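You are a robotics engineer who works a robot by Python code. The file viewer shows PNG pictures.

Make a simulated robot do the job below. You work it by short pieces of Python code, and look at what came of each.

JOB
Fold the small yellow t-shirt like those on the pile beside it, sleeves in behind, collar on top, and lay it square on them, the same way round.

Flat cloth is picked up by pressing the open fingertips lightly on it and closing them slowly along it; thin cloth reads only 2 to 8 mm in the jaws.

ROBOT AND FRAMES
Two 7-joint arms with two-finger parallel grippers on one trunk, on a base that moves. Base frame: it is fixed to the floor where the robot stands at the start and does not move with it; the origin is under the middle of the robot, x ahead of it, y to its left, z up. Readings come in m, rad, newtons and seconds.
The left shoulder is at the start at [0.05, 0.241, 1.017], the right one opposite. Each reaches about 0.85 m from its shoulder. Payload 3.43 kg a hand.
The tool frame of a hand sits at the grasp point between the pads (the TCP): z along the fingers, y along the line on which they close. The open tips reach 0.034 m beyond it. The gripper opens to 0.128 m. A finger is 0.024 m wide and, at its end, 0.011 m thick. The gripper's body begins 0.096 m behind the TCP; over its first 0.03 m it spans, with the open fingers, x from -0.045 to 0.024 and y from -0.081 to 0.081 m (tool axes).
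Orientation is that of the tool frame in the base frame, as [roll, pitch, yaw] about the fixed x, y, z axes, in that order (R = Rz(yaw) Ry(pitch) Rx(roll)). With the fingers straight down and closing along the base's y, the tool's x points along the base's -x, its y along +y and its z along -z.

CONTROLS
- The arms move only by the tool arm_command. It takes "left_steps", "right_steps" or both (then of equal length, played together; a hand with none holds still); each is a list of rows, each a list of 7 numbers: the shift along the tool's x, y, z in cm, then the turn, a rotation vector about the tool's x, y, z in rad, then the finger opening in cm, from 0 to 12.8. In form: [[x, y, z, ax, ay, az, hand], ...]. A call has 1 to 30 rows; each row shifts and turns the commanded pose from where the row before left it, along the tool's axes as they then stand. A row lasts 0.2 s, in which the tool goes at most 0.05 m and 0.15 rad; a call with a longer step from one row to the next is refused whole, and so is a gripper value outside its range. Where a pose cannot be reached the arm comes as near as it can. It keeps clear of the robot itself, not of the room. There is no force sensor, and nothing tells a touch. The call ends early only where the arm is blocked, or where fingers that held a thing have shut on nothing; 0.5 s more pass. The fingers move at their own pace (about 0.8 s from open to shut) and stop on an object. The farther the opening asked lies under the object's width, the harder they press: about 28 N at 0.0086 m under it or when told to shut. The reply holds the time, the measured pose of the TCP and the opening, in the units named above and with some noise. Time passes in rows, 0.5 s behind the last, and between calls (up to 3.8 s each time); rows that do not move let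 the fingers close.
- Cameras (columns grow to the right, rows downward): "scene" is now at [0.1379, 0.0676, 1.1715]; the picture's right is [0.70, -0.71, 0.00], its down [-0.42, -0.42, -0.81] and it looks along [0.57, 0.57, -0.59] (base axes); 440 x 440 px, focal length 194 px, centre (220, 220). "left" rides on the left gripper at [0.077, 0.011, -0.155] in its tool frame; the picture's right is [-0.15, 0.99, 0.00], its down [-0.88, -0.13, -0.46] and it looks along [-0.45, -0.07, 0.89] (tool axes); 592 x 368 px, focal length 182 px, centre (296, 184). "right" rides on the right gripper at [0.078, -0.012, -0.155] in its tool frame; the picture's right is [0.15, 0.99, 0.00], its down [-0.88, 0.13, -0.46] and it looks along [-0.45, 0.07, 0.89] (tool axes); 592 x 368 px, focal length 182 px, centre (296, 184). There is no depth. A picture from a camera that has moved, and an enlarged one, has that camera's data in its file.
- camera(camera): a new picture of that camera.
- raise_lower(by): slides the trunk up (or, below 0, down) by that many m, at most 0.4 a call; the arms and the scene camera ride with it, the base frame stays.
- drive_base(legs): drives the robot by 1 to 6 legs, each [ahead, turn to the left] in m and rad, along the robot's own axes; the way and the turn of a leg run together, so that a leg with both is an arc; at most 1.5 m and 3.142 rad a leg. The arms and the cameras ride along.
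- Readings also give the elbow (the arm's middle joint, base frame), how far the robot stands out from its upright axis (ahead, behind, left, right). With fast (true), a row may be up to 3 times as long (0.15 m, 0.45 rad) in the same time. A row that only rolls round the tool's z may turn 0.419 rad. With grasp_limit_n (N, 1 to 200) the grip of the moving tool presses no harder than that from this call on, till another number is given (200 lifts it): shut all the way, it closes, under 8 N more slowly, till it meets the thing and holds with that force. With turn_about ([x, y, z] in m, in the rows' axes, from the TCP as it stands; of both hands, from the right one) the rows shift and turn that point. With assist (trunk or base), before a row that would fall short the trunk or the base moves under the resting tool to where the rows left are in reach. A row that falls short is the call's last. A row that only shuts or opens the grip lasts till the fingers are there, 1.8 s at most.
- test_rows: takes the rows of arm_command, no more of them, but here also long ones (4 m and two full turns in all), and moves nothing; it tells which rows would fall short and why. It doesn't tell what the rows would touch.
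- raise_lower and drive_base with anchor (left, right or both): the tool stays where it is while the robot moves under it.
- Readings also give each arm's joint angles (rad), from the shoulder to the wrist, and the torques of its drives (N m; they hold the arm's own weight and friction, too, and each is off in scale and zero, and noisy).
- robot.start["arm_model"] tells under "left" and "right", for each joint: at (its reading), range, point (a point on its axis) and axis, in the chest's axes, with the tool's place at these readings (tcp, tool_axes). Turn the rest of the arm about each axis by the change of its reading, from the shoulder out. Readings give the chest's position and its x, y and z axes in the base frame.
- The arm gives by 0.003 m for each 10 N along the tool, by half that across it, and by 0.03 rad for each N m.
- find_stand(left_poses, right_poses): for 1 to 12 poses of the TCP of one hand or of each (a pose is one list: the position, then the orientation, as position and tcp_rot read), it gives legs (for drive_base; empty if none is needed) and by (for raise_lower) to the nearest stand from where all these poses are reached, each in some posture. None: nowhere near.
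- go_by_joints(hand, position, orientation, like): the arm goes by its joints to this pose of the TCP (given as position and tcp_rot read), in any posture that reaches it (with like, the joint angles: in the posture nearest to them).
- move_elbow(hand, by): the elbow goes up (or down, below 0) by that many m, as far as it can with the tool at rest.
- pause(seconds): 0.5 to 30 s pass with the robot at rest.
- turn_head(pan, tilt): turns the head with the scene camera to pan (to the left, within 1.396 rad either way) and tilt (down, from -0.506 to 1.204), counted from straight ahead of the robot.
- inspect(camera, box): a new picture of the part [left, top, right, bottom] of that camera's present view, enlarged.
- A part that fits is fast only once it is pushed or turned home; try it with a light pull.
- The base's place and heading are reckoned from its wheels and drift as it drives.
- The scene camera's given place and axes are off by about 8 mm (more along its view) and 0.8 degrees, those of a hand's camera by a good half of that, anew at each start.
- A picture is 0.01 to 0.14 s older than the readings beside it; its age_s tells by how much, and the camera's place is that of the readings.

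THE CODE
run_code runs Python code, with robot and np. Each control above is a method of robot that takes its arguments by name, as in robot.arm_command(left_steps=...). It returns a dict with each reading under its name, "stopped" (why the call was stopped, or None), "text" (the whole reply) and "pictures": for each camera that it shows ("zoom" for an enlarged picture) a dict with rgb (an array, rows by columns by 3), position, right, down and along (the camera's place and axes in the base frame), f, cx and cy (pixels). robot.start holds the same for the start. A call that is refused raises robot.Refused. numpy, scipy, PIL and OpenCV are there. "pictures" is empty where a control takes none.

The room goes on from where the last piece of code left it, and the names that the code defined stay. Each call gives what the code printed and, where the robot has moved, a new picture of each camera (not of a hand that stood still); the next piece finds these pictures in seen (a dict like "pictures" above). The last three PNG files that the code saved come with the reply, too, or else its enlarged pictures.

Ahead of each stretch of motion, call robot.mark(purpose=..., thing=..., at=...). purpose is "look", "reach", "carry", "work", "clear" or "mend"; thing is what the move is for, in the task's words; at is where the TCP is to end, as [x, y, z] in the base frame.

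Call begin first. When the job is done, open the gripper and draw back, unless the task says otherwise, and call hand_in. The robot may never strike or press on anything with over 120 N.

Request:
begin()

```text
The code runs in /workdir/runs/start0.
time_s: 0.0
left_position: [0.3372, 0.3479, 1.0572]
left_tcp_rot: [-3.14, 0.002, 3.141]
left_grip_width: 0.1281
left_joint angles: [-0.052, 2.236, 0.539, 1.792, 2.34, -1.785, 0.517]
left_joint torques: [4.73, 9.98, 2.95, -2.37, -0.01, -0.08, -0.01]
left_elbow: [0.078, 0.479, 1.215]
right_position: [0.3029, 0.0352, 1.1331]
right_tcp_rot: [-3.142, 0.0, 3.142]
right_grip_width: 0.1281
right_joint angles: [2.69, 0.037, -1.819, 1.274, -0.454, 1.763, -1.939]
right_joint torques: [10.74, 3.14, 3.1, -7.04, -0.07, 0.01, 0.11]
right_elbow: [0.19, -0.233, 1.294]
trunk travel left (down, up): [-0.188, 0.213]
robot x, y, heading: [-0.0016, -0.0007, -0.001]
stands out: [0.38, 0.28, 0.55, 0.3]
chest position: [-0.0, 0.0, 1.017]
chest axes: [[1.0, 0.0, 0.0], [0.0, 1.0, 0.0], [0.0, 0.0, 1.0]]
head pan, tilt: [0.782, 0.632]
at 0 s; pictures: scene, right, left
```

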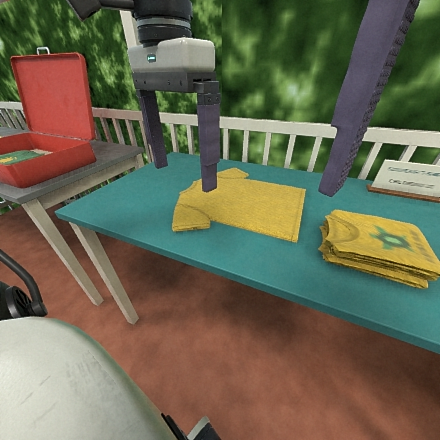

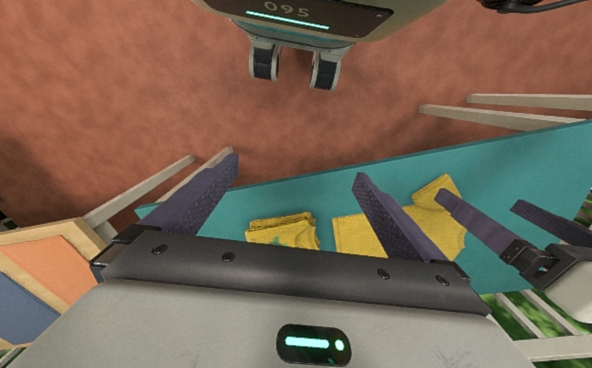

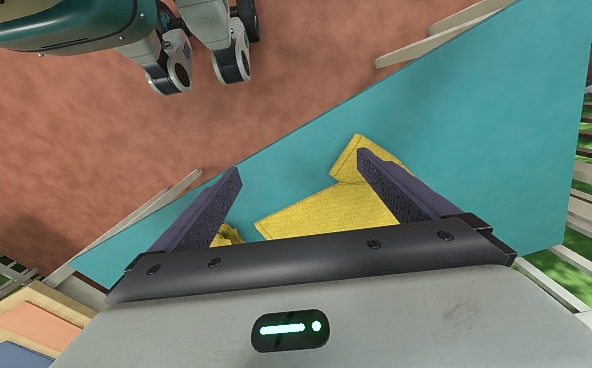

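```python
import json
from PIL import Image
print({k:(v if k not in('pictures',) else None) for k,v in robot.start.items() if k!='text'})
for k,p in robot.start['pictures'].items(): print(k,{a:b for a,b in p.items() if a!='rgb'})
r=robot.inspect(camera='scene',box=[160,140,320,300]); Image.fromarray(r['pictures']['zoom']['rgb']).save('a.png'); print(r['text'])
r=robot.inspect(camera='scene',box=[300,170,440,310]); Image.fromarray(r['pictures']['zoom']['rgb']).save('b.png')
r=robot.inspect(camera='scene',box=[350,130,440,220]); Image.fromarray(r['pictures']['zoom']['rgb']).save('c.png')
```

```text
{'stopped': None, 'time_s': 0.0, 'left_position': [0.3372, 0.3479, 1.0572], 'left_tcp_rot': [-3.14, 0.002, 3.141], 'left_grip_width': 0.1281, 'left_joint angles': [-0.052, 2.236, 0.539, 1.792, 2.34, -1.785, 0.517], 'left_joint torques': [4.73, 9.98, 2.95, -2.37, -0.01, -0.08, -0.01], 'left_elbow': [0.078, 0.479, 1.215], 'right_position': [0.3029, 0.0352, 1.1331], 'right_tcp_rot': [-3.142, 0.0, 3.142], 'right_grip_width': 0.1281, 'right_joint angles': [2.69, 0.037, -1.819, 1.274, -0.454, 1.763, -1.939], 'right_joint torques': [10.74, 3.14, 3.1, -7.04, -0.07, 0.01, 0.11], 'right_elbow': [0.19, -0.233, 1.294], 'trunk travel left (down, up)': [-0.188, 0.213], 'robot x, y, heading': [-0.0016, -0.0007, -0.001], 'stands out': [0.38, 0.28, 0.55, 0.3], 'chest position': [-0.0, 0.0, 1.017], 'chest axes': [[1.0, 0.0, 0.0], [0.0, 1.0, 0.0], [0.0, 0.0, 1.0]], 'head pan, tilt': [0.782, 0.632], 'pictures': None, 'arm_model': {'left': {'at': [-0.05253, 2.23524, 0.53983, 1.7921, 2.34066, -1.78582, 0.51679], 'range': [[-1.15192, 2.96706], [-0.40143, 2.56563], [-2.56563, 2.56563], [0.03491, 2.51327], [-2.86234, 2.86234], [-2.00713, 2.00713], [-3.00197, 3.00197]], 'point': [[0.05, 0.1768, 0.0], [0.05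, 0.2412, 0.0], [0.053, 0.3144, 0.0573], [0.0776, 0.4788, 0.1981], [0.1636, 0.4465, 0.2323], [0.3369, 0.3482, 0.2762], [0.337, 0.3481, 0.2212]], 'axis': [[0.0, -1.0, 0.0], [0.9986, 0.0, -0.0525], [-0.0324, -0.7872, -0.6158], [0.4778, 0.529, -0.7013], [-0.8493, 0.4821, -0.215], [-0.4937, -0.8697, 0.0003], [-0.0013, 0.001, 1.0]], 'slides': [False, False, False, False, False, False, False], 'tcp': [0.3372, 0.348, 0.0402], 'tool_axes': [[-1.0, -0.0005, -0.0013], [-0.0005, 1.0, -0.001], [0.0013, -0.001, -1.0]]}, 'right': {'at': [2.6899, 0.03665, -1.81898, 1.27426, -0.45466, 1.76296, -1.93993], 'range': [[-1.15192, 2.96706], [-0.40143, 2.56563], [-2.56563, 2.56563], [0.03491, 2.51327], [-2.86234, 2.86234], [-2.00713, 2.00713], [-3.00197, 3.00197]], 'point': [[0.05, -0.1767, 0.0], [0.05, -0.2411, 0.0], [0.0906, -0.2446, 0.0836], [0.1899, -0.2331, 0.2772], [0.2308, -0.1516, 0.3132], [0.303, 0.0353, 0.3521], [0.303, 0.0352, 0.2971]], 'axis': [[0.0, -1.0, 0.0], [0.8997, 0.0, -0.4364], [0.4361, -0.0366, 0.8991], [-0.8683, 0.2455, 0.4311], [0.3536, 0.9158, 0.1907], [-0.9329, 0.3602, 0.0001], [-0.0002, -0.0002, -1.0]], 'slides': [False, False, False, False, False, False, False], 'tcp': [0.3029, 0.0352, 0.1161], 'tool_axes': [[-1.0, -0.0006, 0.0002], [-0.0006, 1.0, -0.0002], [-0.0002, -0.0002, -1.0]]}}}
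scene {'position': array([0.1379, 0.0676, 1.1715]), 'right': array([ 0.705 , -0.7092,  0.    ]), 'down': array([-0.4191, -0.4166, -0.8067]), 'along': array([ 0.5721,  0.5687, -0.591 ]), 'f': 193.8, 'cx': 220.0, 'cy': 220.0, 'age_s': 0.038}
right {'position': array([0.2253, 0.0233, 1.2883]), 'right': array([-1.474e-01,  9.890e-01, -8.000e-04]), 'down': array([0.8806, 0.1316, 0.4551]), 'along': array([ 0.4503,  0.0664, -0.8904]), 'f': 182.4, 'cx': 296.0, 'cy': 184.0, 'age_s': 0.023}
left {'position': array([0.26  , 0.3594, 1.2126]), 'right': array([ 0.1456,  0.9893, -0.0013]), 'down': array([ 0.8802, -0.1289,  0.4567]), 'along': array([ 0.4516, -0.0676, -0.8897]), 'f': 182.4, 'cx': 296.0, 'cy': 184.0, 'age_s': 0.021}
2.75 times; it has an f, cx and cy of its own
at 0 s; pictures: a.png, b.png, c.png
```

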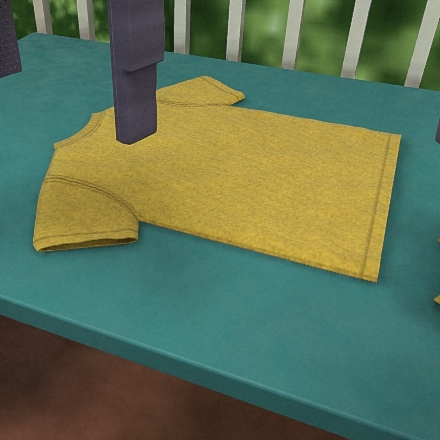

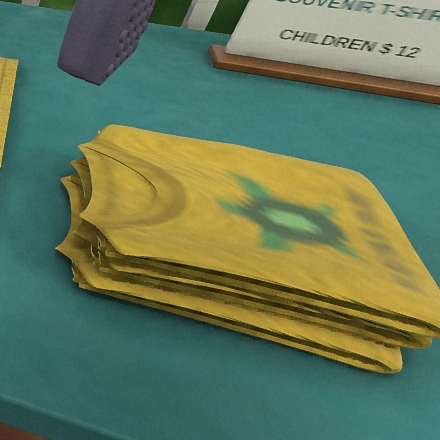

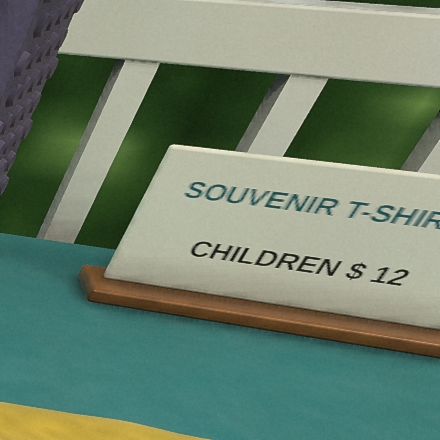

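```python
def zoom(cam,box,name):
    r=robot.inspect(camera=cam,box=box); p=r['pictures']['zoom']; Image.fromarray(p['rgb']).save(name); return p
ZL=zoom('left',[200,110,440,260],'a.png')
ZR=zoom('right',[230,150,490,290],'b.png')
ZS=zoom('scene',[160,140,320,300],'c.png')
for p in (ZL,ZR,ZS): print(p['rgb'].shape,{a:b for a,b in p.items() if a!='rgb'})
```

```text
(368, 592, 3) {'position': array([0.26  , 0.3594, 1.2126]), 'right': array([ 0.1456,  0.9893, -0.0013]), 'down': array([ 0.8802, -0.1289,  0.4567]), 'along': array([ 0.4516, -0.0676, -0.8897]), 'f': 447.5, 'cx': 237.1, 'cy': 181.5, 'age_s': 0.021}
(368, 592, 3) {'position': array([0.2253, 0.0233, 1.2883]), 'right': array([-1.474e-01,  9.890e-01, -8.000e-04]), 'down': array([0.8806, 0.1316, 0.4551]), 'along': array([ 0.4503,  0.0664, -0.8904]), 'f': 415.3, 'cx': 150.3, 'cy': 102.0, 'age_s': 0.023}
(440, 440, 3) {'position': array([0.1379, 0.0676, 1.1715]), 'right': array([ 0.705 , -0.7092,  0.    ]), 'down': array([-0.4191, -0.4166, -0.8067]), 'along': array([ 0.5721,  0.5687, -0.591 ]), 'f': 532.9, 'cx': 165.0, 'cy': 220.0, 'age_s': 0.038}
at 0 s; pictures: a.png, b.png, c.png
```

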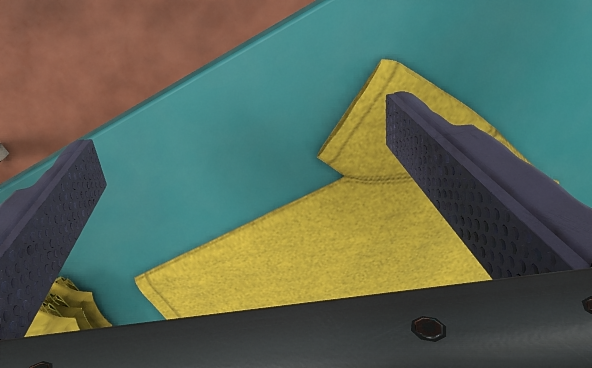

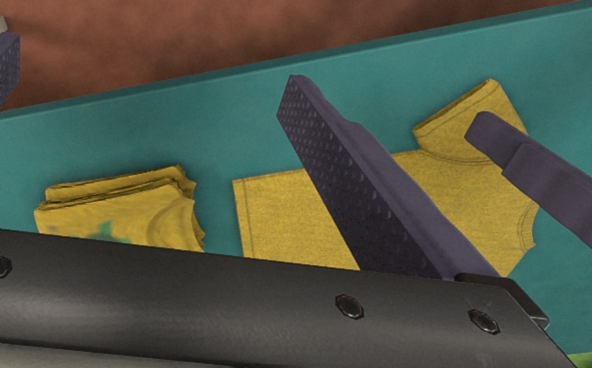

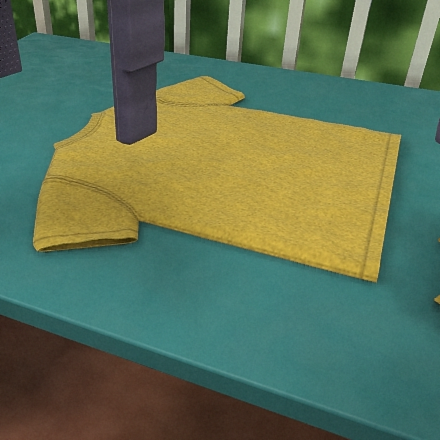

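```python
def ray(p,u,v):
    d=np.array(p['along'])+np.array(p['right'])*(u-p['cx'])/p['f']+np.array(p['down'])*(v-p['cy'])/p['f']
    return np.array(p['position']),d/np.linalg.norm(d)
def tri(obs):
    A=np.zeros((3,3));b=np.zeros(3);rs=[ray(*o) for o in obs]
    for o,d in rs:
        M=np.eye(3)-np.outer(d,d);A+=M;b+=M@o
    x=np.linalg.solve(A,b)
    return x.round(4),[round(float(np.linalg.norm((np.eye(3)-np.outer(d,d))@(x-o))),4) for o,d in rs]
def onz(p,u,v,z):
    o,d=ray(p,u,v);return o+d*(z-o[2])/d[2]
def proj(p,X):
    d=np.array(X)-p['position'];z=d@p['along'];return np.array([p['cx']+p['f']*(d@p['right'])/z,p['cy']+p['f']*(d@p['down'])/z])
pts={'hem near':[(ZL,135,279),(ZR,233,180),(ZS,378,281)],
'sleeve low':[(ZL,318,156),(ZR,412,130),(ZS,137,241)],
'sleeve up':[(ZL,383,59),(ZR,491,79),(ZS,35,250)],
'armpit':[(ZL,343,177),(ZR,421,149),(ZS,140,221)]}
for k,o in pts.items(): print(k,tri(o),tri(o[:2]),tri([o[0],o[2]]),tri(o[1:]))
```

```text
hem near (array([0.5741, 0.195 , 0.8053]), [0.0013, 0.0024, 0.0029]) (array([0.5735, 0.1947, 0.8084]), [0.001, 0.001]) (array([0.5726, 0.1947, 0.8051]), [0.0018, 0.0018]) (array([0.5879, 0.2008, 0.7902]), [0.0006, 0.0006])
sleeve low (array([0.452 , 0.4149, 0.8037]), [0.0026, 0.0073, 0.0071]) (array([0.4534, 0.4119, 0.8081]), [0.0041, 0.0041]) (array([0.4462, 0.4132, 0.8062]), [0.0036, 0.0036]) (array([0.4823, 0.4567, 0.7576]), [0.0021, 0.0021])
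sleeve up (array([0.3635, 0.4787, 0.8064]), [0.003, 0.009, 0.0092]) (array([0.3659, 0.4733, 0.814 ]), [0.0044, 0.0044]) (array([0.3581, 0.4768, 0.8079]), [0.0051, 0.0051]) (array([0.3906, 0.5438, 0.7452]), [0.0037, 0.0037])
armpit (array([0.4782, 0.4384, 0.8056]), [0.0027, 0.0072, 0.0068]) (array([0.4793, 0.4352, 0.8102]), [0.004, 0.004]) (array([0.4722, 0.4364, 0.8081]), [0.0035, 0.0035]) (array([0.51  , 0.4811, 0.7616]), [0.0018, 0.0018])
at 0 s; pictures: none, as the robot has not moved
```

```python
import cv2
def rect(p,z,xr,yr,s=1000,name=None,grid=0.05,org=(0,0),ang=0):
    # image up = +x, image left = +y (of the frame org/ang)
    W=int((yr[1]-yr[0])*s);H=int((xr[1]-xr[0])*s)
    jj,ii=np.meshgrid(np.arange(W),np.arange(H))
    a=xr[1]-ii/s;b=yr[1]-jj/s
    c,sn=np.cos(ang),np.sin(ang)
    X=np.stack([org[0]+c*a-sn*b,org[1]+sn*a+c*b,np.full(a.shape,z)],-1)-p['position']
    d=X@p['along'];u=p['cx']+p['f']*(X@p['right'])/d;v=p['cy']+p['f']*(X@p['down'])/d
    u[d<=0]=-1
    im=cv2.remap(np.ascontiguousarray(p['rgb']),(u-0.5+0.5).astype('f4'),v.astype('f4'),cv2.INTER_CUBIC)
    if grid:
        ov=im.copy()
        for x in np.arange(np.ceil(xr[0]/grid),xr[1]/grid+1e-6)*grid:
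            i=int(round((xr[1]-x)*s));cv2.line(ov,(0,i),(W,i),(255,255,255),1);cv2.putText(im,'%.2f'%x,(0,i-2),0,0.4,(255,255,255),1);cv2.putText(ov,'%.2f'%x,(0,i-2),0,0.4,(255,255,255),1)
        for y in np.arange(np.ceil(yr[0]/grid),yr[1]/grid+1e-6)*grid:
            j=int(round((yr[1]-y)*s));cv2.line(ov,(j,0),(j,H),(255,255,255),1);cv2.putText(im,'%.2f'%y,(j+2,10),0,0.4,(255,255,255),1);cv2.putText(ov,'%.2f'%y,(j+2,10),0,0.4,(255,255,255),1)
        im=cv2.addWeighted(im,0.7,ov,0.3,0)
    if name: Image.fromarray(im).save(name)
    return im
S0=robot.start['pictures']
ZS2=zoom('scene',[160,100,440,380],'tmp.png')
rect(ZS2,0.805,(0.25,1.0),(-0.25,0.85),name='a.png')
rect(S0['right'],0.805,(0.25,1.0),(-0.25,0.85),name='b.png')
rect(S0['left'],0.805,(0.25,1.0),(-0.25,0.85),name='c.png');
```

```text
at 0 s; pictures: a.png, b.png, c.png
```

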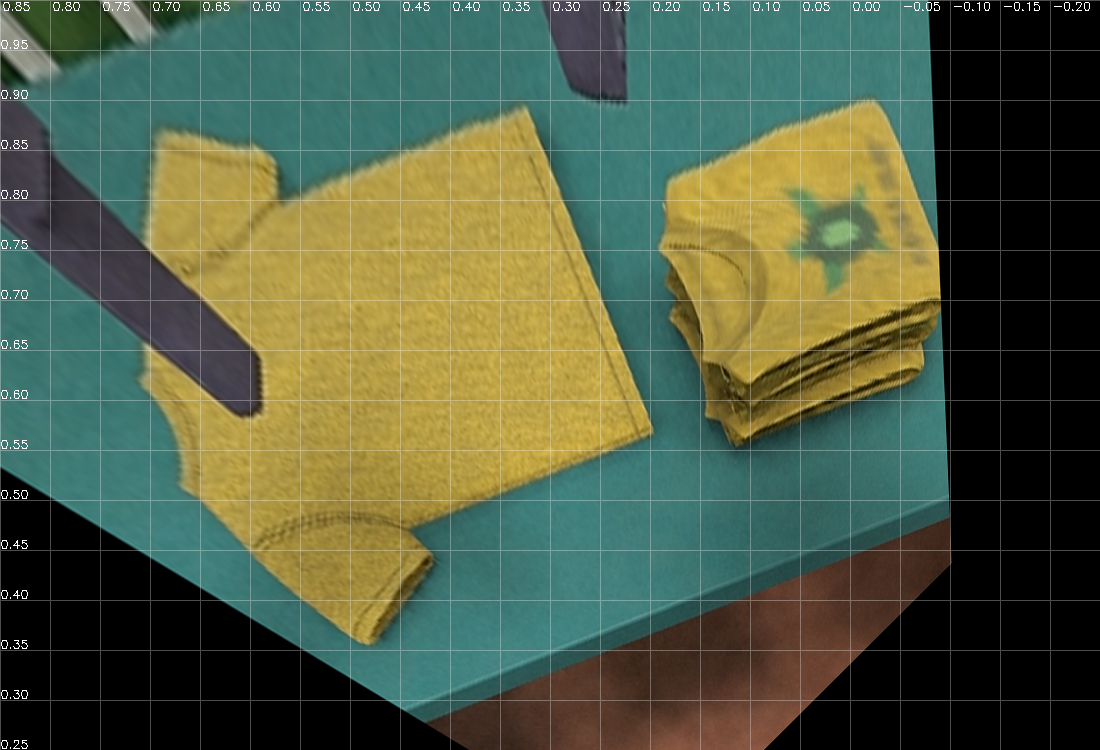

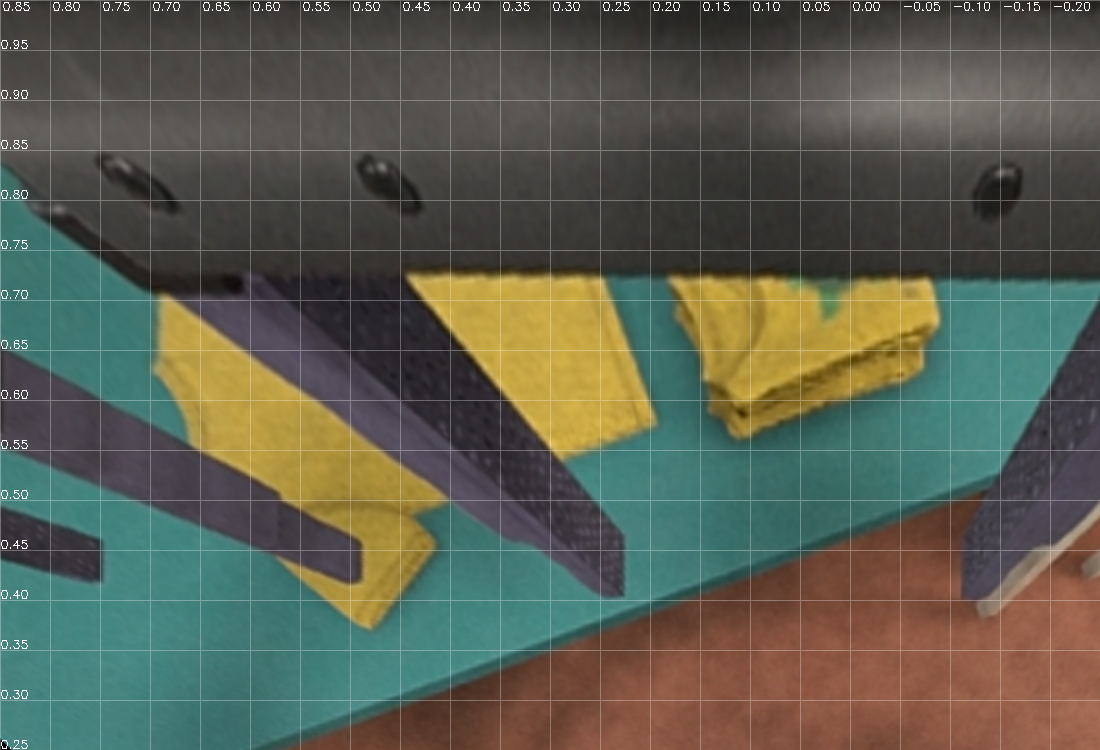

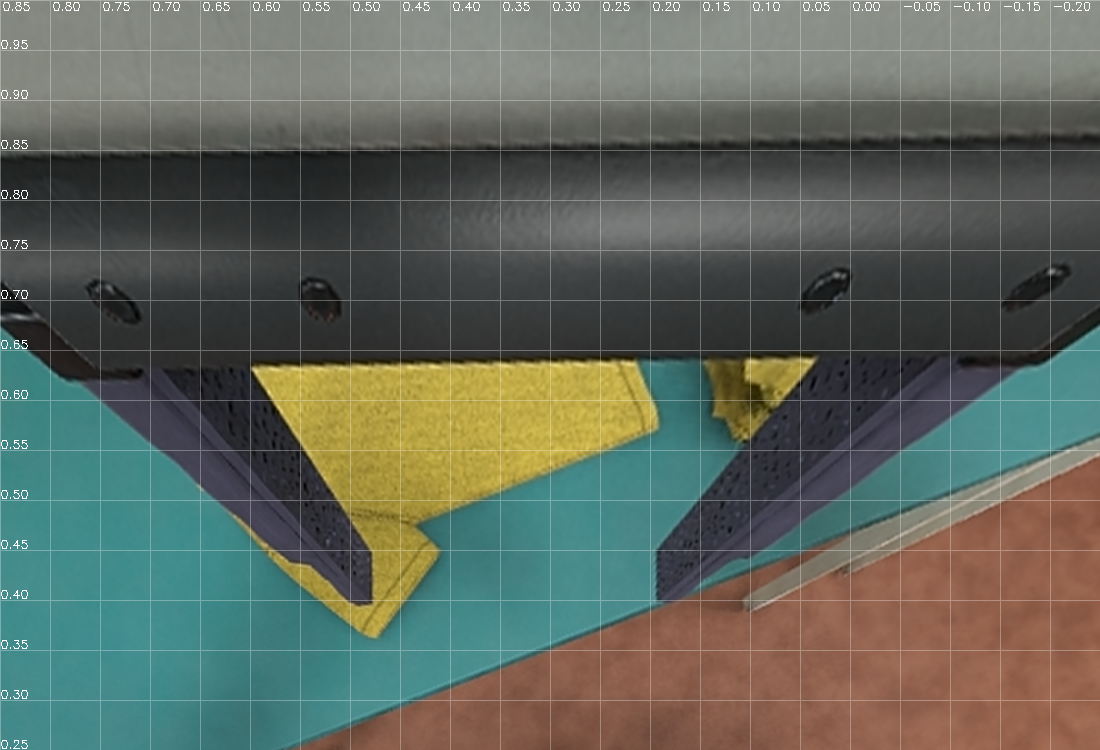

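```python
ZP=zoom('scene',[312,205,392,285],'a.png')
ZRb=zoom('right',[170,0,430,130],'b.png')
ZLb=zoom('left',[60,0,300,130],'c.png')
```

```text
at 0 s; pictures: a.png, b.png, c.png
```

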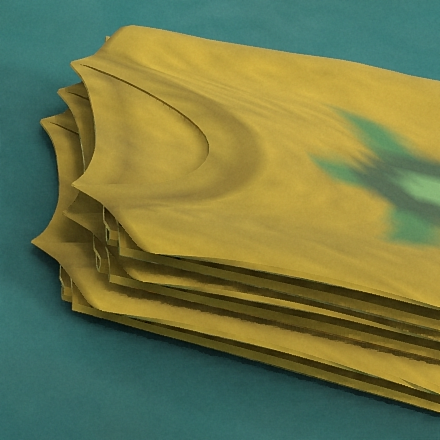

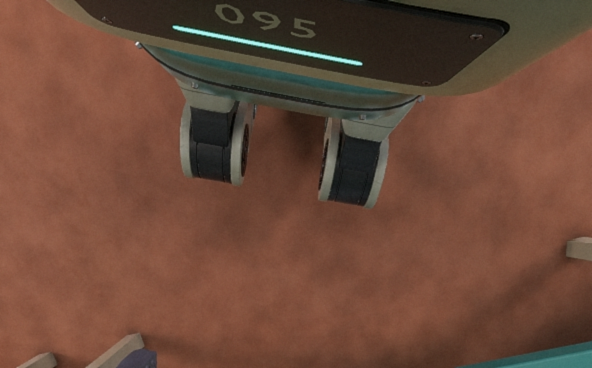

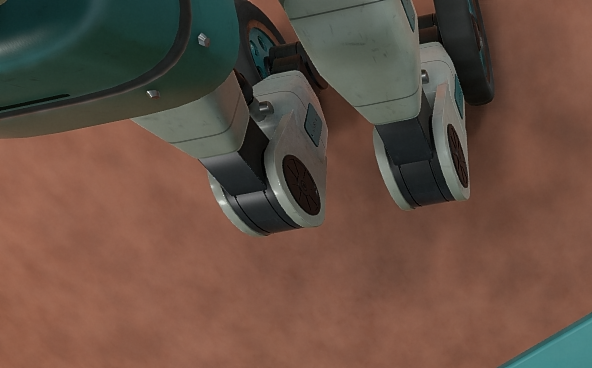

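```python
print('knee L',tri([(ZLb,437,203),(ZRb,348,204)]))
print('knee R',tri([(ZLb,285,230),(ZRb,212,182)]))
for u,v in [(270,45),(400,95)]:
    o,d=ray(ZRb,u,v); print([(o+d*(z-o[2])/d[2]).round(3) for z in (1.0,0.9,0.8)])
# pile top shirt: near collar point, near shoulder corner
print('pile collar near',tri([(ZP,73,184),(ZR,193,201)]))
print('pile bottom collar near',tri([(ZP,33,243),(ZR,197,183)]))
print('pile bottom corner',tri([(ZP,75,310),(ZR,178,166),(ZL,62,276)]))
th=np.radians(21.3)
def T(a,b,z=0): return np.array([a*np.cos(th)-b*np.sin(th),a*np.sin(th)+b*np.cos(th),z])
def Ti(X): return np.array([X[0]*np.cos(th)+X[1]*np.sin(th),-X[0]*np.sin(th)+X[1]*np.cos(th),X[2]])
for u,v in [(55,213),(200,256),(300,290),(439,336),(173,152),(439,193)]:
    print(u,v,Ti(onz(S0['scene'],u,v,0.80)).round(3))
rect(ZS2,0.805,(0.40,1.15),(-0.45,0.55),name='a.png',ang=th)
rect(ZS2,0.85,(0.40,1.15),(-0.45,0.55),name='b.png',ang=th);
ZPr=zoom('right',[235,200,335,262],'c.png')
```

```text
knee L (array([0.2015, 0.1366, 0.4037]), [0.0024, 0.0024])
knee R (array([ 0.2025, -0.1215,  0.3959]), [0.0029, 0.0029])
[array([0.151, 0.003, 1.   ]), array([ 0.125, -0.004,  0.9  ]), array([ 0.099, -0.011,  0.8  ])]
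[array([0.161, 0.077, 1.   ]), array([0.139, 0.096, 0.9  ]), array([0.117, 0.115, 0.8  ])]
pile collar near (array([0.6003, 0.1397, 0.8339]), [0.0005, 0.0005])
pile bottom collar near (array([0.5995, 0.1476, 0.7921]), [0.0015, 0.0015])
pile bottom corner (array([0.5604, 0.1122, 0.8039]), [0.0033, 0.0042, 0.0017])
55 213 [0.43  0.748 0.8  ]
200 256 [0.453 0.2   0.8  ]
300 290 [ 0.451 -0.047  0.8  ]
439 336 [ 0.453 -0.283  0.8  ]
173 152 [1.158 0.769 0.8  ]
439 193 [ 1.136 -0.516  0.8  ]
at 0 s; pictures: a.png, b.png, c.png
```

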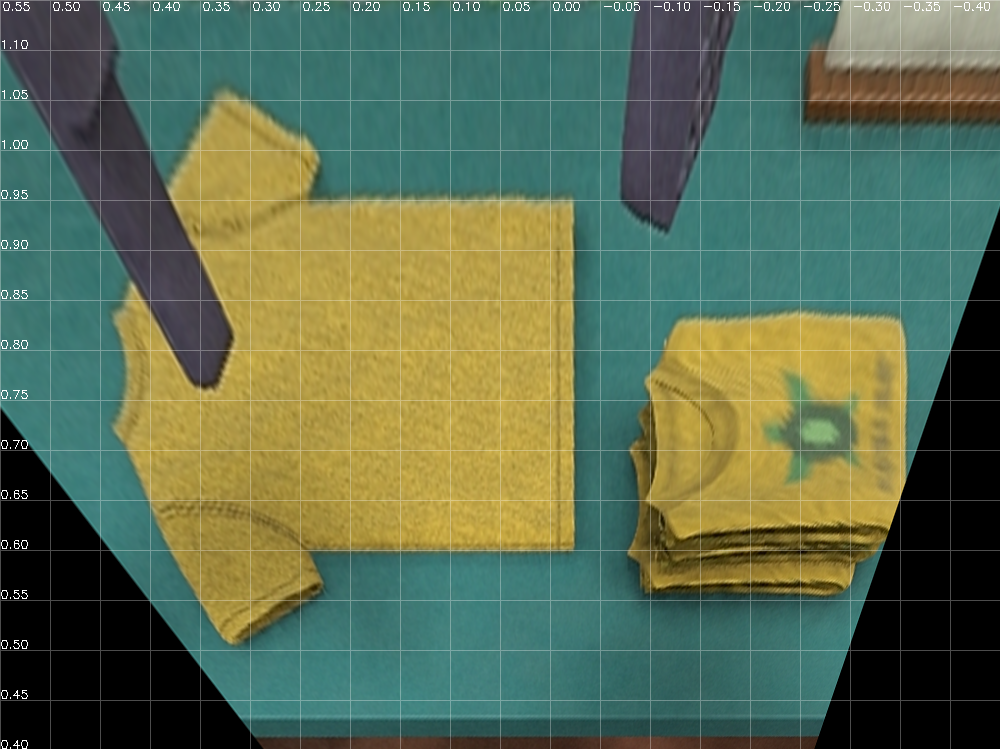

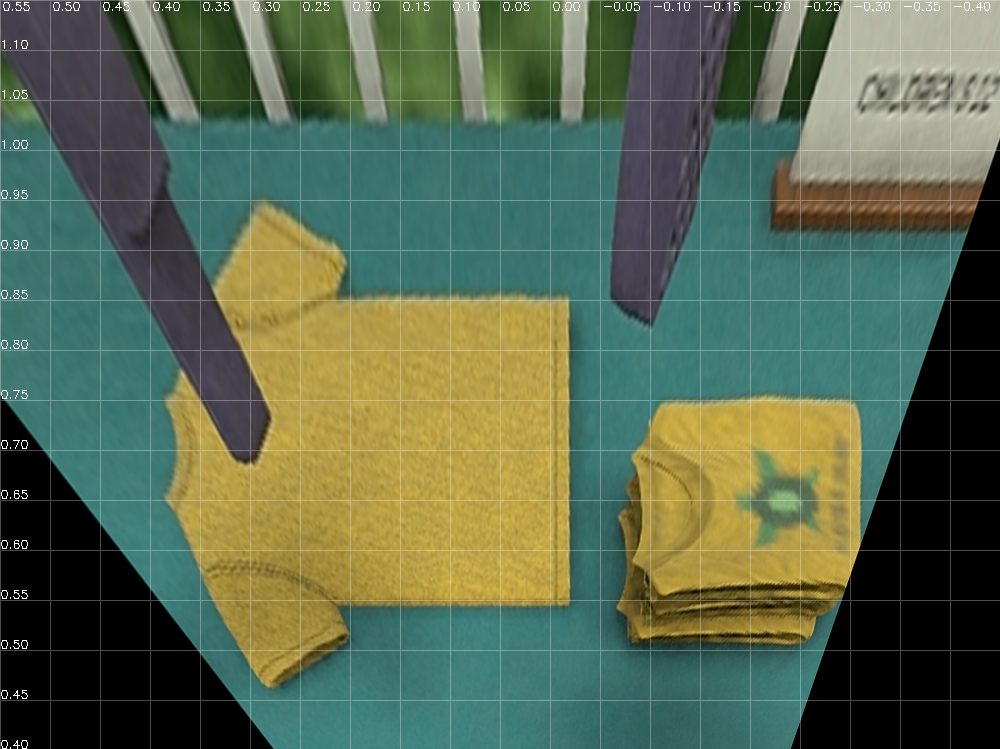

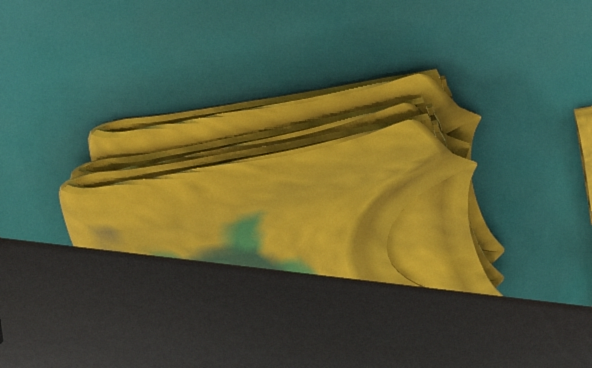

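```python
from scipy.spatial.transform import Rotation as Ro, Slerp
from scipy.optimize import least_squares
AM=robot.start['arm_model']
def fk(h,q,allp=False):
    m=AM[h];R=np.eye(3);t=np.zeros(3);P=[]
    for i in range(7):
        p=np.array(m['point'][i]);ax=np.array(m['axis'][i]);ax=ax/np.linalg.norm(ax)
        P.append(R@p+t)
        Ri=Ro.from_rotvec(ax*(q[i]-m['at'][i])).as_matrix()
        t=t+R@(p-Ri@p);R=R@Ri
    pos=R@np.array(m['tcp'])+t;Rt=R@np.array(m['tool_axes']).T
    return (pos,Rt,np.array(P)) if allp else (pos,Rt)
def ik(h,pos,R,q0,w=0.01):
    rg=np.array(AM[h]['range'])
    def f(q):
        p,Rt=fk(h,q);return np.r_[(p-pos)*5,Ro.from_matrix(Rt@R.T).as_rotvec(),w*(q-q0)]
    s=least_squares(f,np.clip(q0,rg[:,0]+1e-3,rg[:,1]-1e-3),bounds=(rg[:,0],rg[:,1]))
    p,Rt=fk(h,s.x);return s.x,np.linalg.norm(p-pos),np.linalg.norm(Ro.from_matrix(Rt@R.T).as_rotvec())
def Rdown(head):
    # tool pointing down, tool x (camera side) at heading 'head'
    x=np.array([np.cos(head),np.sin(head),0]);z=np.array([0,0,-1.]);return np.c_[x,np.cross(z,x),z]
np.set_printoptions(precision=3,suppress=True,linewidth=160)
qL=np.array(AM['left']['at']);qR=np.array(AM['right']['at'])
for h,q0,sg in(('left',qL,1),('right',qR,-1)):
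  for hd in (180,90,0,-90):
    q=q0.copy()
    for hh in np.linspace(180,hd if hd>=0 else 270,5):
        q,e,er=ik(h,np.array([0.5,sg*0.14,0.84-1.017]),Rdown(np.radians(sg*hh)),q)
    print(h,sg*hd,q,round(e,4),round(er,3),'elbow',fk(h,q,True)[2][3])
# pelvis outline
for u,v in [(0,137),(60,134),(120,122),(190,103),(230,75)]:
    o,d=ray(ZLb,u,v); print([(o+d*(z-o[2])/d[2]).round(3) for z in (0.85,0.8,0.75,0.7)])
for u,v in [(150,65),(200,95),(275,112),(350,117),(410,105)]:
    o,d=ray(ZRb,u,v); print([(o+d*(z-o[2])/d[2]).round(3) for z in (0.85,0.8,0.75,0.7)])
```

```text
left 180 [-1.152  2.566  1.182  1.641  1.908 -1.341  0.968] 0.0111 0.064 elbow [0.3   0.394 0.103]
left 90 [-1.152  2.566  1.182  1.641  1.908 -1.341 -0.602] 0.0111 0.064 elbow [0.3   0.394 0.103]
left 0 [-1.152  2.566  1.182  1.641  1.908 -1.341 -2.173] 0.0111 0.064 elbow [0.3   0.394 0.103]
left -90 [-1.152  2.566  1.182  1.64   1.908 -1.341  2.539] 0.0111 0.064 elbow [0.3   0.394 0.103]
right -180 [ 2.167  0.384 -2.263  1.544 -0.968  1.211 -2.291] 0.0 0.0 elbow [ 0.3   -0.343  0.154]
right -90 [ 2.127  0.478 -2.116  1.985 -1.571  1.16  -3.002] 0.04 0.435 elbow [ 0.296 -0.369  0.141]
right 0 [ 2.967 -0.401 -2.566  2.402 -2.508  0.159 -3.002] 0.1367 0.593 elbow [ 0.115 -0.11   0.274]
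right 90 [ 2.323  0.221 -2.545  1.545 -0.666  1.044 -0.893] 0.0 0.0 elbow [ 0.284 -0.298  0.196]
[array([ 0.153, -0.017,  0.85 ]), array([ 0.138, -0.069,  0.8  ]), array([ 0.124, -0.121,  0.75 ]), array([ 0.109, -0.173,  0.7  ])]
[array([0.157, 0.023, 0.85 ]), array([ 0.143, -0.023,  0.8  ]), array([ 0.129, -0.069,  0.75 ]), array([ 0.115, -0.116,  0.7  ])]
[array([0.157, 0.067, 0.85 ]), array([0.143, 0.026, 0.8  ]), array([ 0.129, -0.014,  0.75 ]), array([ 0.115, -0.054,  0.7  ])]
[array([0.155, 0.118, 0.85 ]), array([0.14 , 0.085, 0.8  ]), array([0.126, 0.051, 0.75 ]), array([0.111, 0.018, 0.7  ])]
[array([0.145, 0.151, 0.85 ]), array([0.129, 0.122, 0.8  ]), array([0.113, 0.093, 0.75 ]), array([0.098, 0.064, 0.7  ])]
[array([ 0.139, -0.104,  0.85 ]), array([ 0.129, -0.119,  0.8  ]), array([ 0.119, -0.133,  0.75 ]), array([ 0.109, -0.148,  0.7  ])]
[array([ 0.153, -0.062,  0.85 ]), array([ 0.145, -0.072,  0.8  ]), array([ 0.136, -0.082,  0.75 ]), array([ 0.128, -0.092,  0.7  ])]
[array([0.155, 0.002, 0.85 ]), array([ 0.147, -0.   ,  0.8  ]), array([ 0.139, -0.003,  0.75 ]), array([ 0.131, -0.005,  0.7  ])]
[array([0.149, 0.067, 0.85 ]), array([0.14 , 0.072, 0.8  ]), array([0.132, 0.077, 0.75 ]), array([0.123, 0.082, 0.7  ])]
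[array([0.133, 0.116, 0.85 ]), array([0.123, 0.126, 0.8  ]), array([0.112, 0.137, 0.75 ]), array([0.102, 0.147, 0.7  ])]
at 0 s; pictures: none, as the robot has not moved
```

```python
rng=np.random.default_rng(0)
def allik(h,pos,R,n=40):
    rg=np.array(AM[h]['range']);out=[]
    for i in range(n):
        q0=rng.uniform(rg[:,0],rg[:,1]);q,e,er=ik(h,pos,R,q0,w=1e-4)
        if e<1e-3 and er<5e-3: out.append((min(np.minimum(q-rg[:,0],rg[:,1]-q)),q))
    out.sort(key=lambda t:-t[0]);return out
for h,sg in(('left',1),('right',-1)):
    o=allik(h,np.array([0.48,sg*0.14,0.834-1.137]),Rdown(np.radians(sg*90)))
    print(h)
    for m,q in o[:12]: print(round(m,2),q,'elbow',fk(h,q,True)[2][3])
print(robot.test_rows(left_steps=[[0,0,5,0,0,0,12.8]])['text'])
```

```text
left
0.53 [ 1.434  0.572 -1.596  1.634  1.45  -1.48  -0.502] elbow [ 0.319  0.392 -0.037]
0.36 [ 1.458  0.571 -1.628  1.633 -1.673  1.459  2.642] elbow [ 0.32   0.392 -0.032]
0.15 [ 1.013  0.47  -1.009  1.634  1.077 -1.852 -0.62 ] elbow [ 0.297  0.366 -0.141]
0.0 [ 2.082  0.224 -2.566  1.633 -0.916  0.795  2.438] elbow [0.324 0.299 0.135]
0.0 [ 0.859  0.355 -0.771  1.634  0.866 -2.007 -0.733] elbow [ 0.283  0.336 -0.182]
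0.0 [ 0.859  0.355 -0.771  1.633 -2.275  2.007  2.409] elbow [ 0.283  0.336 -0.182]
0.0 [ 0.859  0.355 -0.771  1.634  0.866 -2.007 -0.733] elbow [ 0.283  0.336 -0.182]
0.0 [ 2.082  0.224 -2.566  1.633 -0.916  0.795  2.438] elbow [0.324 0.299 0.135]
0.0 [ 0.859  0.355 -0.771  1.634  0.866 -2.007 -0.733] elbow [ 0.283  0.336 -0.182]
0.0 [ 0.859  0.355 -0.771  1.633 -2.275  2.007  2.409] elbow [ 0.283  0.336 -0.182]
0.0 [ 0.859  0.355 -0.771  1.633 -2.275  2.007  2.409] elbow [ 0.283  0.336 -0.182]
right
0.69 [ 1.637  0.544 -1.872  1.634  1.612 -1.301 -0.495] elbow [ 0.325 -0.385  0.012]
0.36 [ 1.426  0.572 -1.585  1.634 -1.698  1.487  2.639] elbow [ 0.319 -0.392 -0.039]
0.36 [ 1.704  0.522 -1.966  1.634 -1.47   1.237  2.642] elbow [ 0.326 -0.38   0.029]
0.36 [ 1.498  0.568 -1.682  1.634 -1.642  1.425  2.645] elbow [ 0.321 -0.391 -0.022]
0.33 [ 1.89   0.426 -2.238  1.634  1.87  -1.044 -0.543] elbow [ 0.328 -0.355  0.079]
0.32 [ 1.198  0.544 -1.273  1.634 -1.883  1.683  2.595] elbow [ 0.308 -0.385 -0.095]
0.3 [ 1.908  0.412 -2.266  1.634 -1.248  1.023  2.591] elbow [ 0.328 -0.351  0.084]
0.16 [ 1.992  0.337 -2.402  1.634 -1.117  0.919  2.54 ] elbow [ 0.327 -0.331  0.108]
0.03 [ 0.883  0.378 -0.811  1.633 -2.236  1.982  2.432] elbow [ 0.286 -0.342 -0.175]
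0.02 [ 0.876  0.372 -0.799  1.634  0.895 -1.989 -0.716] elbow [ 0.285 -0.34  -0.177]
0.0 [ 0.859  0.355 -0.771  1.634  0.866 -2.007 -0.733] elbow [ 0.283 -0.336 -0.182]
0.0 [ 0.859  0.355 -0.771  1.634  0.866 -2.007 -0.733] elbow [ 0.283 -0.336 -0.182]
every row is in reach
at 0 s; pictures: scene
```

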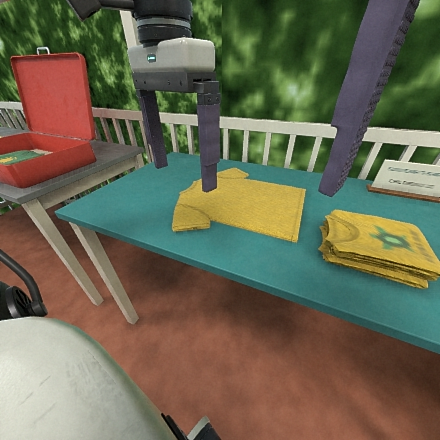

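```python
tgt=T(0.17,0.15)
robot.mark(purpose='reach',thing='small yellow t-shirt',at=[float(v) for v in T(0.48,0.30,1.18)])
r=robot.raise_lower(by=0.13); print(r['stopped'])
dirn=float(np.arctan2(tgt[1],tgt[0]));dist=float(np.hypot(*tgt[:2]))
r=robot.drive_base(legs=[[0,dirn],[dist,0],[0,float(th-dirn)]]); print(r['stopped'])
r=robot.turn_head(pan=0.0,tilt=0.85); print(r['text'])
ST=r
```

```text
None
None
time_s: 10.0
left_position: [0.2863, 0.6464, 1.187]
left_tcp_rot: [-3.14, 0.002, -2.761]
left_grip_width: 0.1281
left_joint angles: [-0.054, 2.234, 0.543, 1.792, 2.339, -1.787, 0.518]
left_joint torques: [4.86, 10.21, 2.92, -2.38, 0.0, -0.08, 0.01]
left_elbow: [-0.003, 0.672, 1.345]
right_position: [0.3699, 0.3433, 1.2631]
right_tcp_rot: [-3.142, 0.0, -2.761]
right_grip_width: 0.1281
right_joint angles: [2.688, 0.037, -1.817, 1.274, -0.456, 1.763, -1.937]
right_joint torques: [10.73, 3.17, 3.21, -6.86, -0.07, 0.01, 0.07]
right_elbow: [0.365, 0.052, 1.424]
trunk travel left (down, up): [-0.318, 0.083]
robot x, y, heading: [0.1013, 0.1972, 0.375]
stands out: [0.38, 0.28, 0.55, 0.3]
chest position: [0.1017, 0.1984, 1.1471]
chest axes: [[0.9289, 0.3702, 0.0], [-0.3702, 0.9289, 0.0], [0.0, 0.0, 1.0]]
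head pan, tilt: [0.552, 0.696]
cut short: leg 1
at 10 s; pictures: scene, right, left
```

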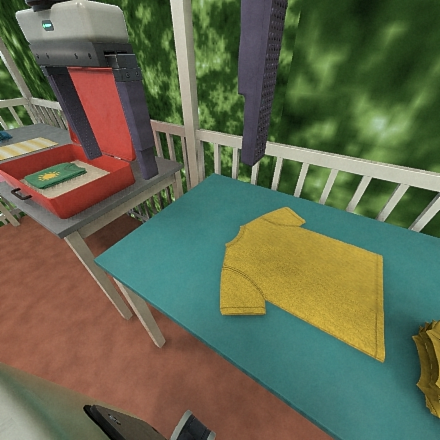

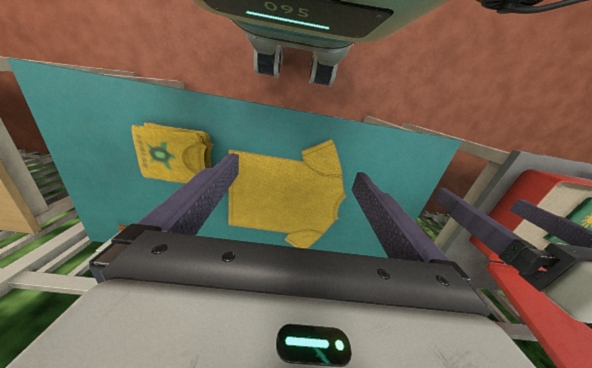

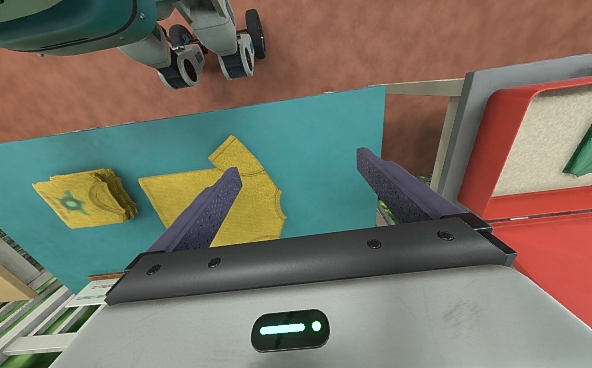

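```python
Z1s=zoom('scene',[205,185,405,385],'a.png')
Z1r=zoom('right',[120,105,370,260],'b.png')
Z1l=zoom('left',[20,100,300,274],'c.png')
for p in (Z1s,Z1r,Z1l): print(p['rgb'].shape,{a:b for a,b in p.items() if a!='rgb'})
```

```text
(440, 440, 3) {'position': array([0.222, 0.299, 1.296]), 'right': array([ 0.802, -0.597,  0.   ]), 'down': array([-0.383, -0.514, -0.767]), 'along': array([ 0.458,  0.615, -0.641]), 'f': 426.3, 'cx': 33.0, 'cy': 77.0, 'age_s': 0.051}
(368, 592, 3) {'position': array([0.302, 0.303, 1.418]), 'right': array([-0.503,  0.864, -0.   ]), 'down': array([0.769, 0.448, 0.455]), 'along': array([ 0.393,  0.229, -0.89 ]), 'f': 431.9, 'cx': 416.8, 'cy': 187.6, 'age_s': 0.037}
(368, 592, 3) {'position': array([0.21 , 0.628, 1.342]), 'right': array([-0.231,  0.973, -0.001]), 'down': array([0.866, 0.206, 0.457]), 'along': array([ 0.444,  0.105, -0.89 ]), 'f': 385.6, 'cx': 583.5, 'cy': 177.7, 'age_s': 0.035}
at 10 s; pictures: a.png, b.png, c.png
```

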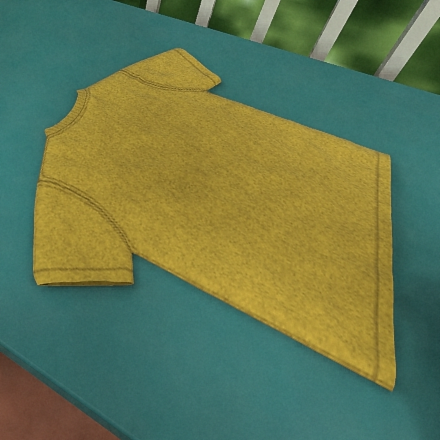

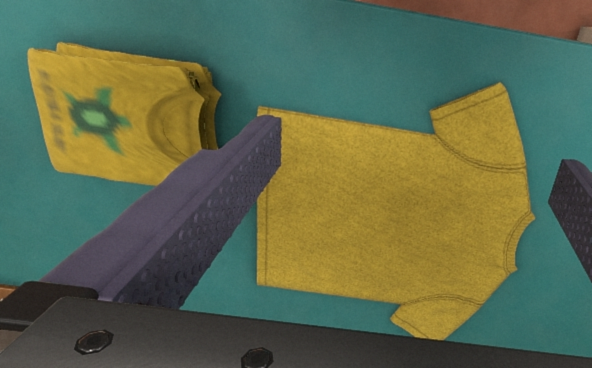

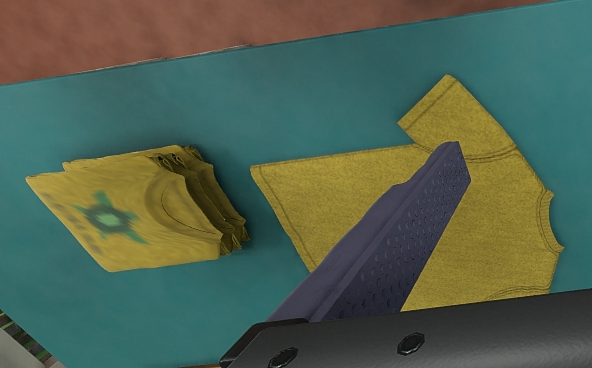

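```python
pts={'hem near':[(Z1s,393,391),(Z1r,258,107),(Z1l,250,167)],
'sleeve low':[(Z1s,134,284),(Z1r,430,111),(Z1l,398,123)],
'sleeve tip':[(Z1s,37,285),(Z1r,501,82),(Z1l,449,74)],
'neck near':[(Z1s,45,129),(Z1r,535,217),(Z1l,554,193)],
'neck far':[(Z1s,78,90),(Z1r,517,270),(Z1l,565,248)],
'hem far':[(Z1s,390,154),(Z1r,257,285)],
'far sleeve low':[(Z1s,221,81),(Z1r,391,319)],
'pile top near crease':[(Z1r,28,49),(Z1l,26,178)],
'pile top far crease':[(Z1r,56,171),(Z1l,108,272)],
'pile top collar near':[(Z1r,204,98),(Z1l,185,178)]}
for k,o in pts.items():
    x,e=tri(o); print(k,Ti(x),e,'hands only',Ti(tri(o[-2:])[0]))
rect(Z1s,0.803,(0.40,1.10),(-0.40,0.50),name='a.png',ang=th)
rect(Z1r,0.803,(0.40,1.10),(-0.40,0.50),name='b.png',ang=th)
rect(Z1l,0.803,(0.40,1.10),(-0.40,0.50),name='c.png',ang=th);
```

```text
hem near [ 0.602 -0.028  0.811] [0.0056, 0.0032, 0.0038] hands only [ 0.602 -0.023  0.819]
sleeve low [0.569 0.218 0.808] [0.0059, 0.005, 0.0024] hands only [0.569 0.22  0.816]
sleeve tip [0.512 0.311 0.804] [0.0066, 0.0057, 0.0024] hands only [0.513 0.312 0.812]
neck near [0.717 0.422 0.809] [0.0047, 0.0053, 0.0019] hands only [0.719 0.42  0.809]
neck far [0.828 0.422 0.806] [0.0047, 0.0051, 0.0019] hands only [0.83  0.42  0.807]
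hem far [ 0.938 -0.031  0.808] [0.0008, 0.0008] hands only [ 0.938 -0.031  0.808]
far sleeve low [0.995 0.219 0.794] [0.0018, 0.0018] hands only [0.995 0.219 0.794]
pile top near crease [ 0.556 -0.283  0.871] [0.0024, 0.0024] hands only [ 0.556 -0.283  0.871]
pile top far crease [ 0.723 -0.286  0.872] [0.0023, 0.0023] hands only [ 0.723 -0.286  0.872]
pile top collar near [ 0.589 -0.079  0.861] [0.0029, 0.0029] hands only [ 0.589 -0.079  0.861]
at 10 s; pictures: a.png, b.png, c.png
```

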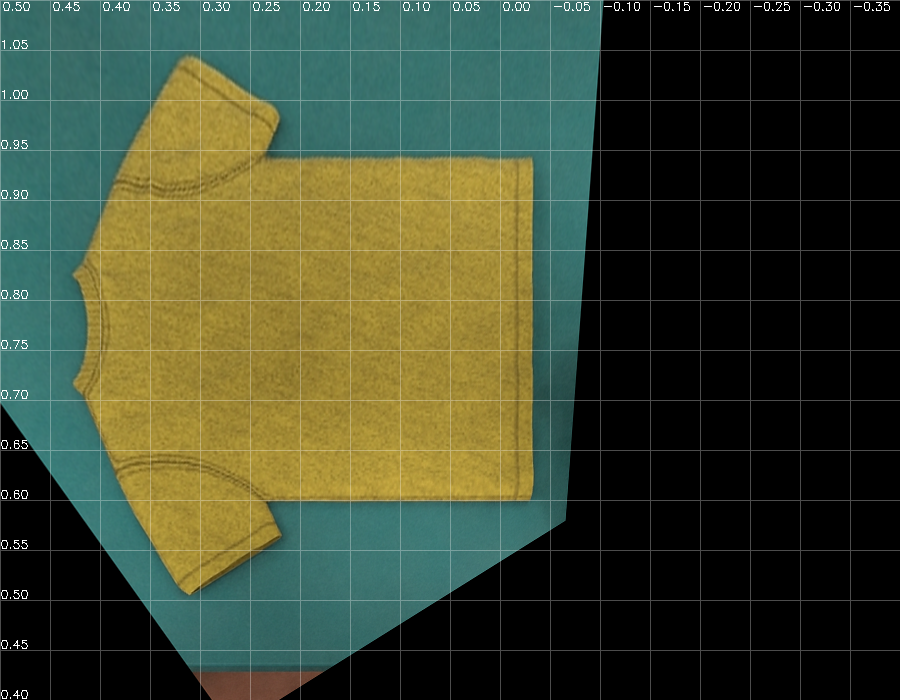

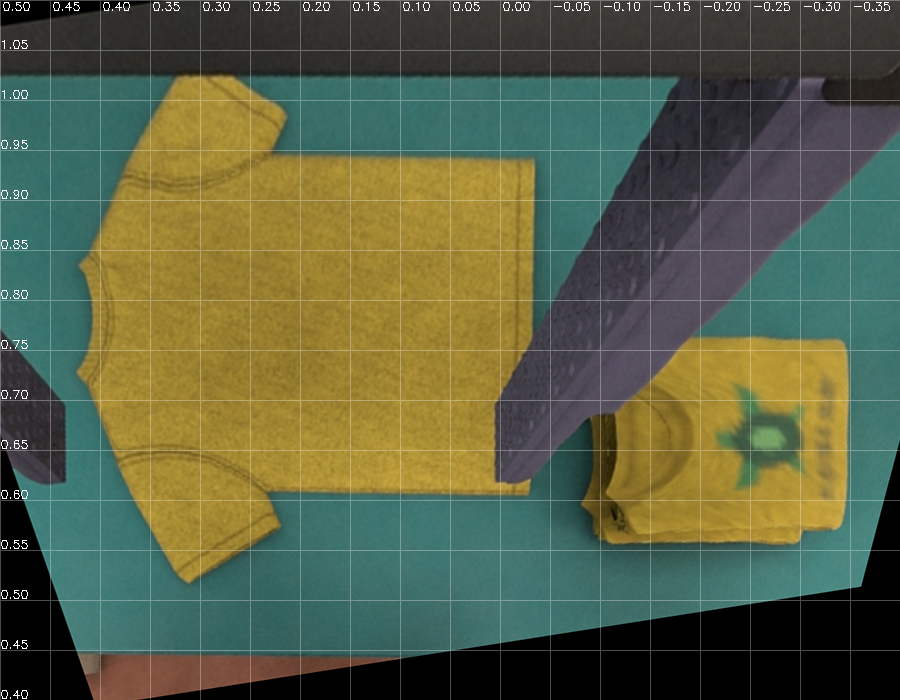

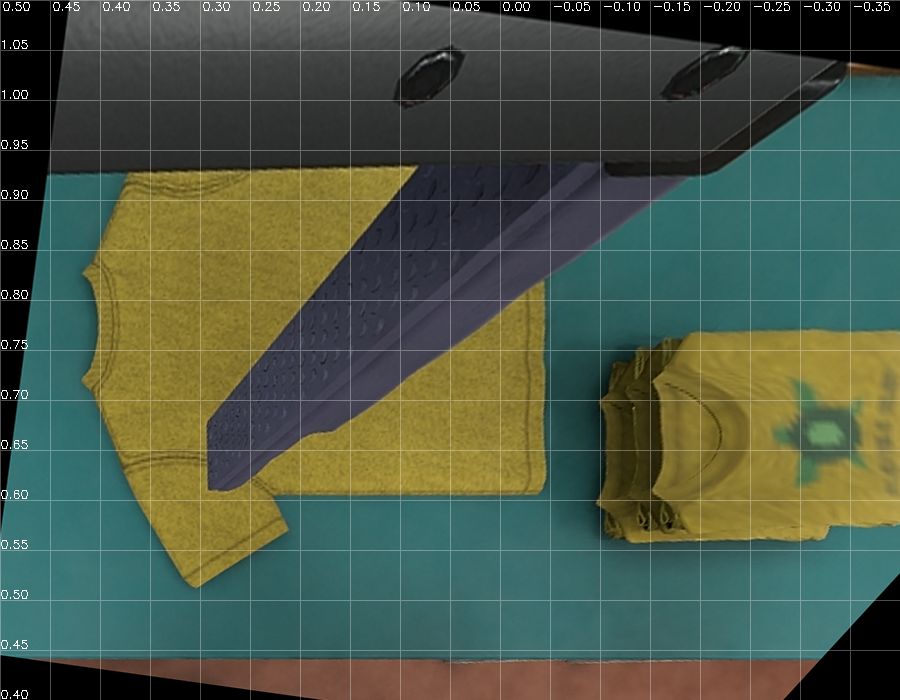

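```python
Rth=Ro.from_euler('z',th).as_matrix()
def TR(head_deg,lean_a=0,lean_b=0):
    # tool orientation in the base frame. head: camera side heading in table frame; lean_a: hand body leans to +a; lean_b: to +b
    L=Ro.from_rotvec([-np.radians(lean_b),np.radians(lean_a),0]).as_matrix()
    return Rth@L@Rdown(np.radians(head_deg))
TIP=0.034
def tcp_of(tip_ab,R): return T(*tip_ab)-R[:,2]*TIP
def chest(st): return np.array(st['chest position']),np.array(st['chest axes']).T
def ikb(h,pos,R,q0,st=None,ch=None):
    c,Rc=ch if ch is not None else chest(st or ST)
    q,e,er=ik(h,Rc.T@(pos-c),Rc.T@R,np.array(q0,float),w=0.003)
    el=Rc@fk(h,q,True)[2][3]+c
    return q,e,er,Ti(el)
def pose(h,st=None):
    st=st or ST
    return np.array(st[h+'_position']),Ro.from_euler('xyz',st[h+'_tcp_rot']).as_matrix()
q0=[1.6,0.55,-1.8,1.7,1.6,-1.35,-0.5]
for h,hd,seq in(('left',90,[((0.545,0.285,0.94),0),((0.545,0.285,0.80),0),((0.41,0.285,0.83),15),((0.54,0.285,0.93),20),((0.68,0.285,0.825),35)]),
                ('right',-90,[((0.615,-0.012,0.95),0),((0.615,-0.012,0.80),0),((0.48,-0.012,0.83),15),((0.54,-0.012,0.875),20),((0.62,-0.012,0.82),35)])):
    q=q0
    for tip,la in seq:
        R=TR(hd,la);q,e,er,el=ikb(h,tcp_of(tip,R),R,q);print(h,tip,la,q,round(e,4),round(er,3),el)
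print(Ti(chest(ST)[0]))
```

```text
left (0.545, 0.285, 0.94) 0 [ 1.853  0.686 -1.677  2.047  1.798 -1.538 -0.233] 0.0 0.0 [0.457 0.572 1.215]
left (0.545, 0.285, 0.8) 0 [ 1.597  0.658 -1.864  2.036  1.463 -1.314 -0.19 ] 0.0 0.0 [0.471 0.566 1.148]
left (0.41, 0.285, 0.83) 15 [ 1.615  0.71  -1.835  2.284  1.708 -1.377 -0.048] 0.0 0.0 [0.461 0.579 1.153]
left (0.54, 0.285, 0.93) 20 [ 1.728  0.58  -1.662  1.705  2.015 -1.703 -0.444] 0.0 0.0 [0.481 0.545 1.188]
left (0.68, 0.285, 0.825) 35 [ 1.432 -0.108 -1.769  0.132  1.876 -1.941 -1.319] 0.0116 0.063 [0.518 0.339 1.101]
right (0.615, -0.012, 0.95) 0 [ 1.839  0.686 -1.681  1.798  1.786 -1.583 -0.461] 0.0 0.0 [ 0.464 -0.272  1.212]
right (0.615, -0.012, 0.8) 0 [ 1.584  0.667 -1.833  1.795  1.523 -1.32  -0.431] 0.0 0.0 [ 0.475 -0.268  1.145]
right (0.48, -0.012, 0.83) 15 [ 1.619  0.763 -1.82   2.071  1.753 -1.436 -0.295] 0.0 0.0 [ 0.458 -0.291  1.154]
right (0.54, -0.012, 0.875) 20 [ 1.661  0.662 -1.746  1.749  1.927 -1.607 -0.5  ] 0.0 0.0 [ 0.476 -0.266  1.167]
right (0.62, -0.012, 0.82) 35 [ 1.463  0.277 -1.766  0.853  1.976 -1.846 -0.979] 0.0 0.0 [ 0.52  -0.157  1.11 ]
[0.167 0.148 1.147]
at 10 s; pictures: none, as the robot has not moved
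```

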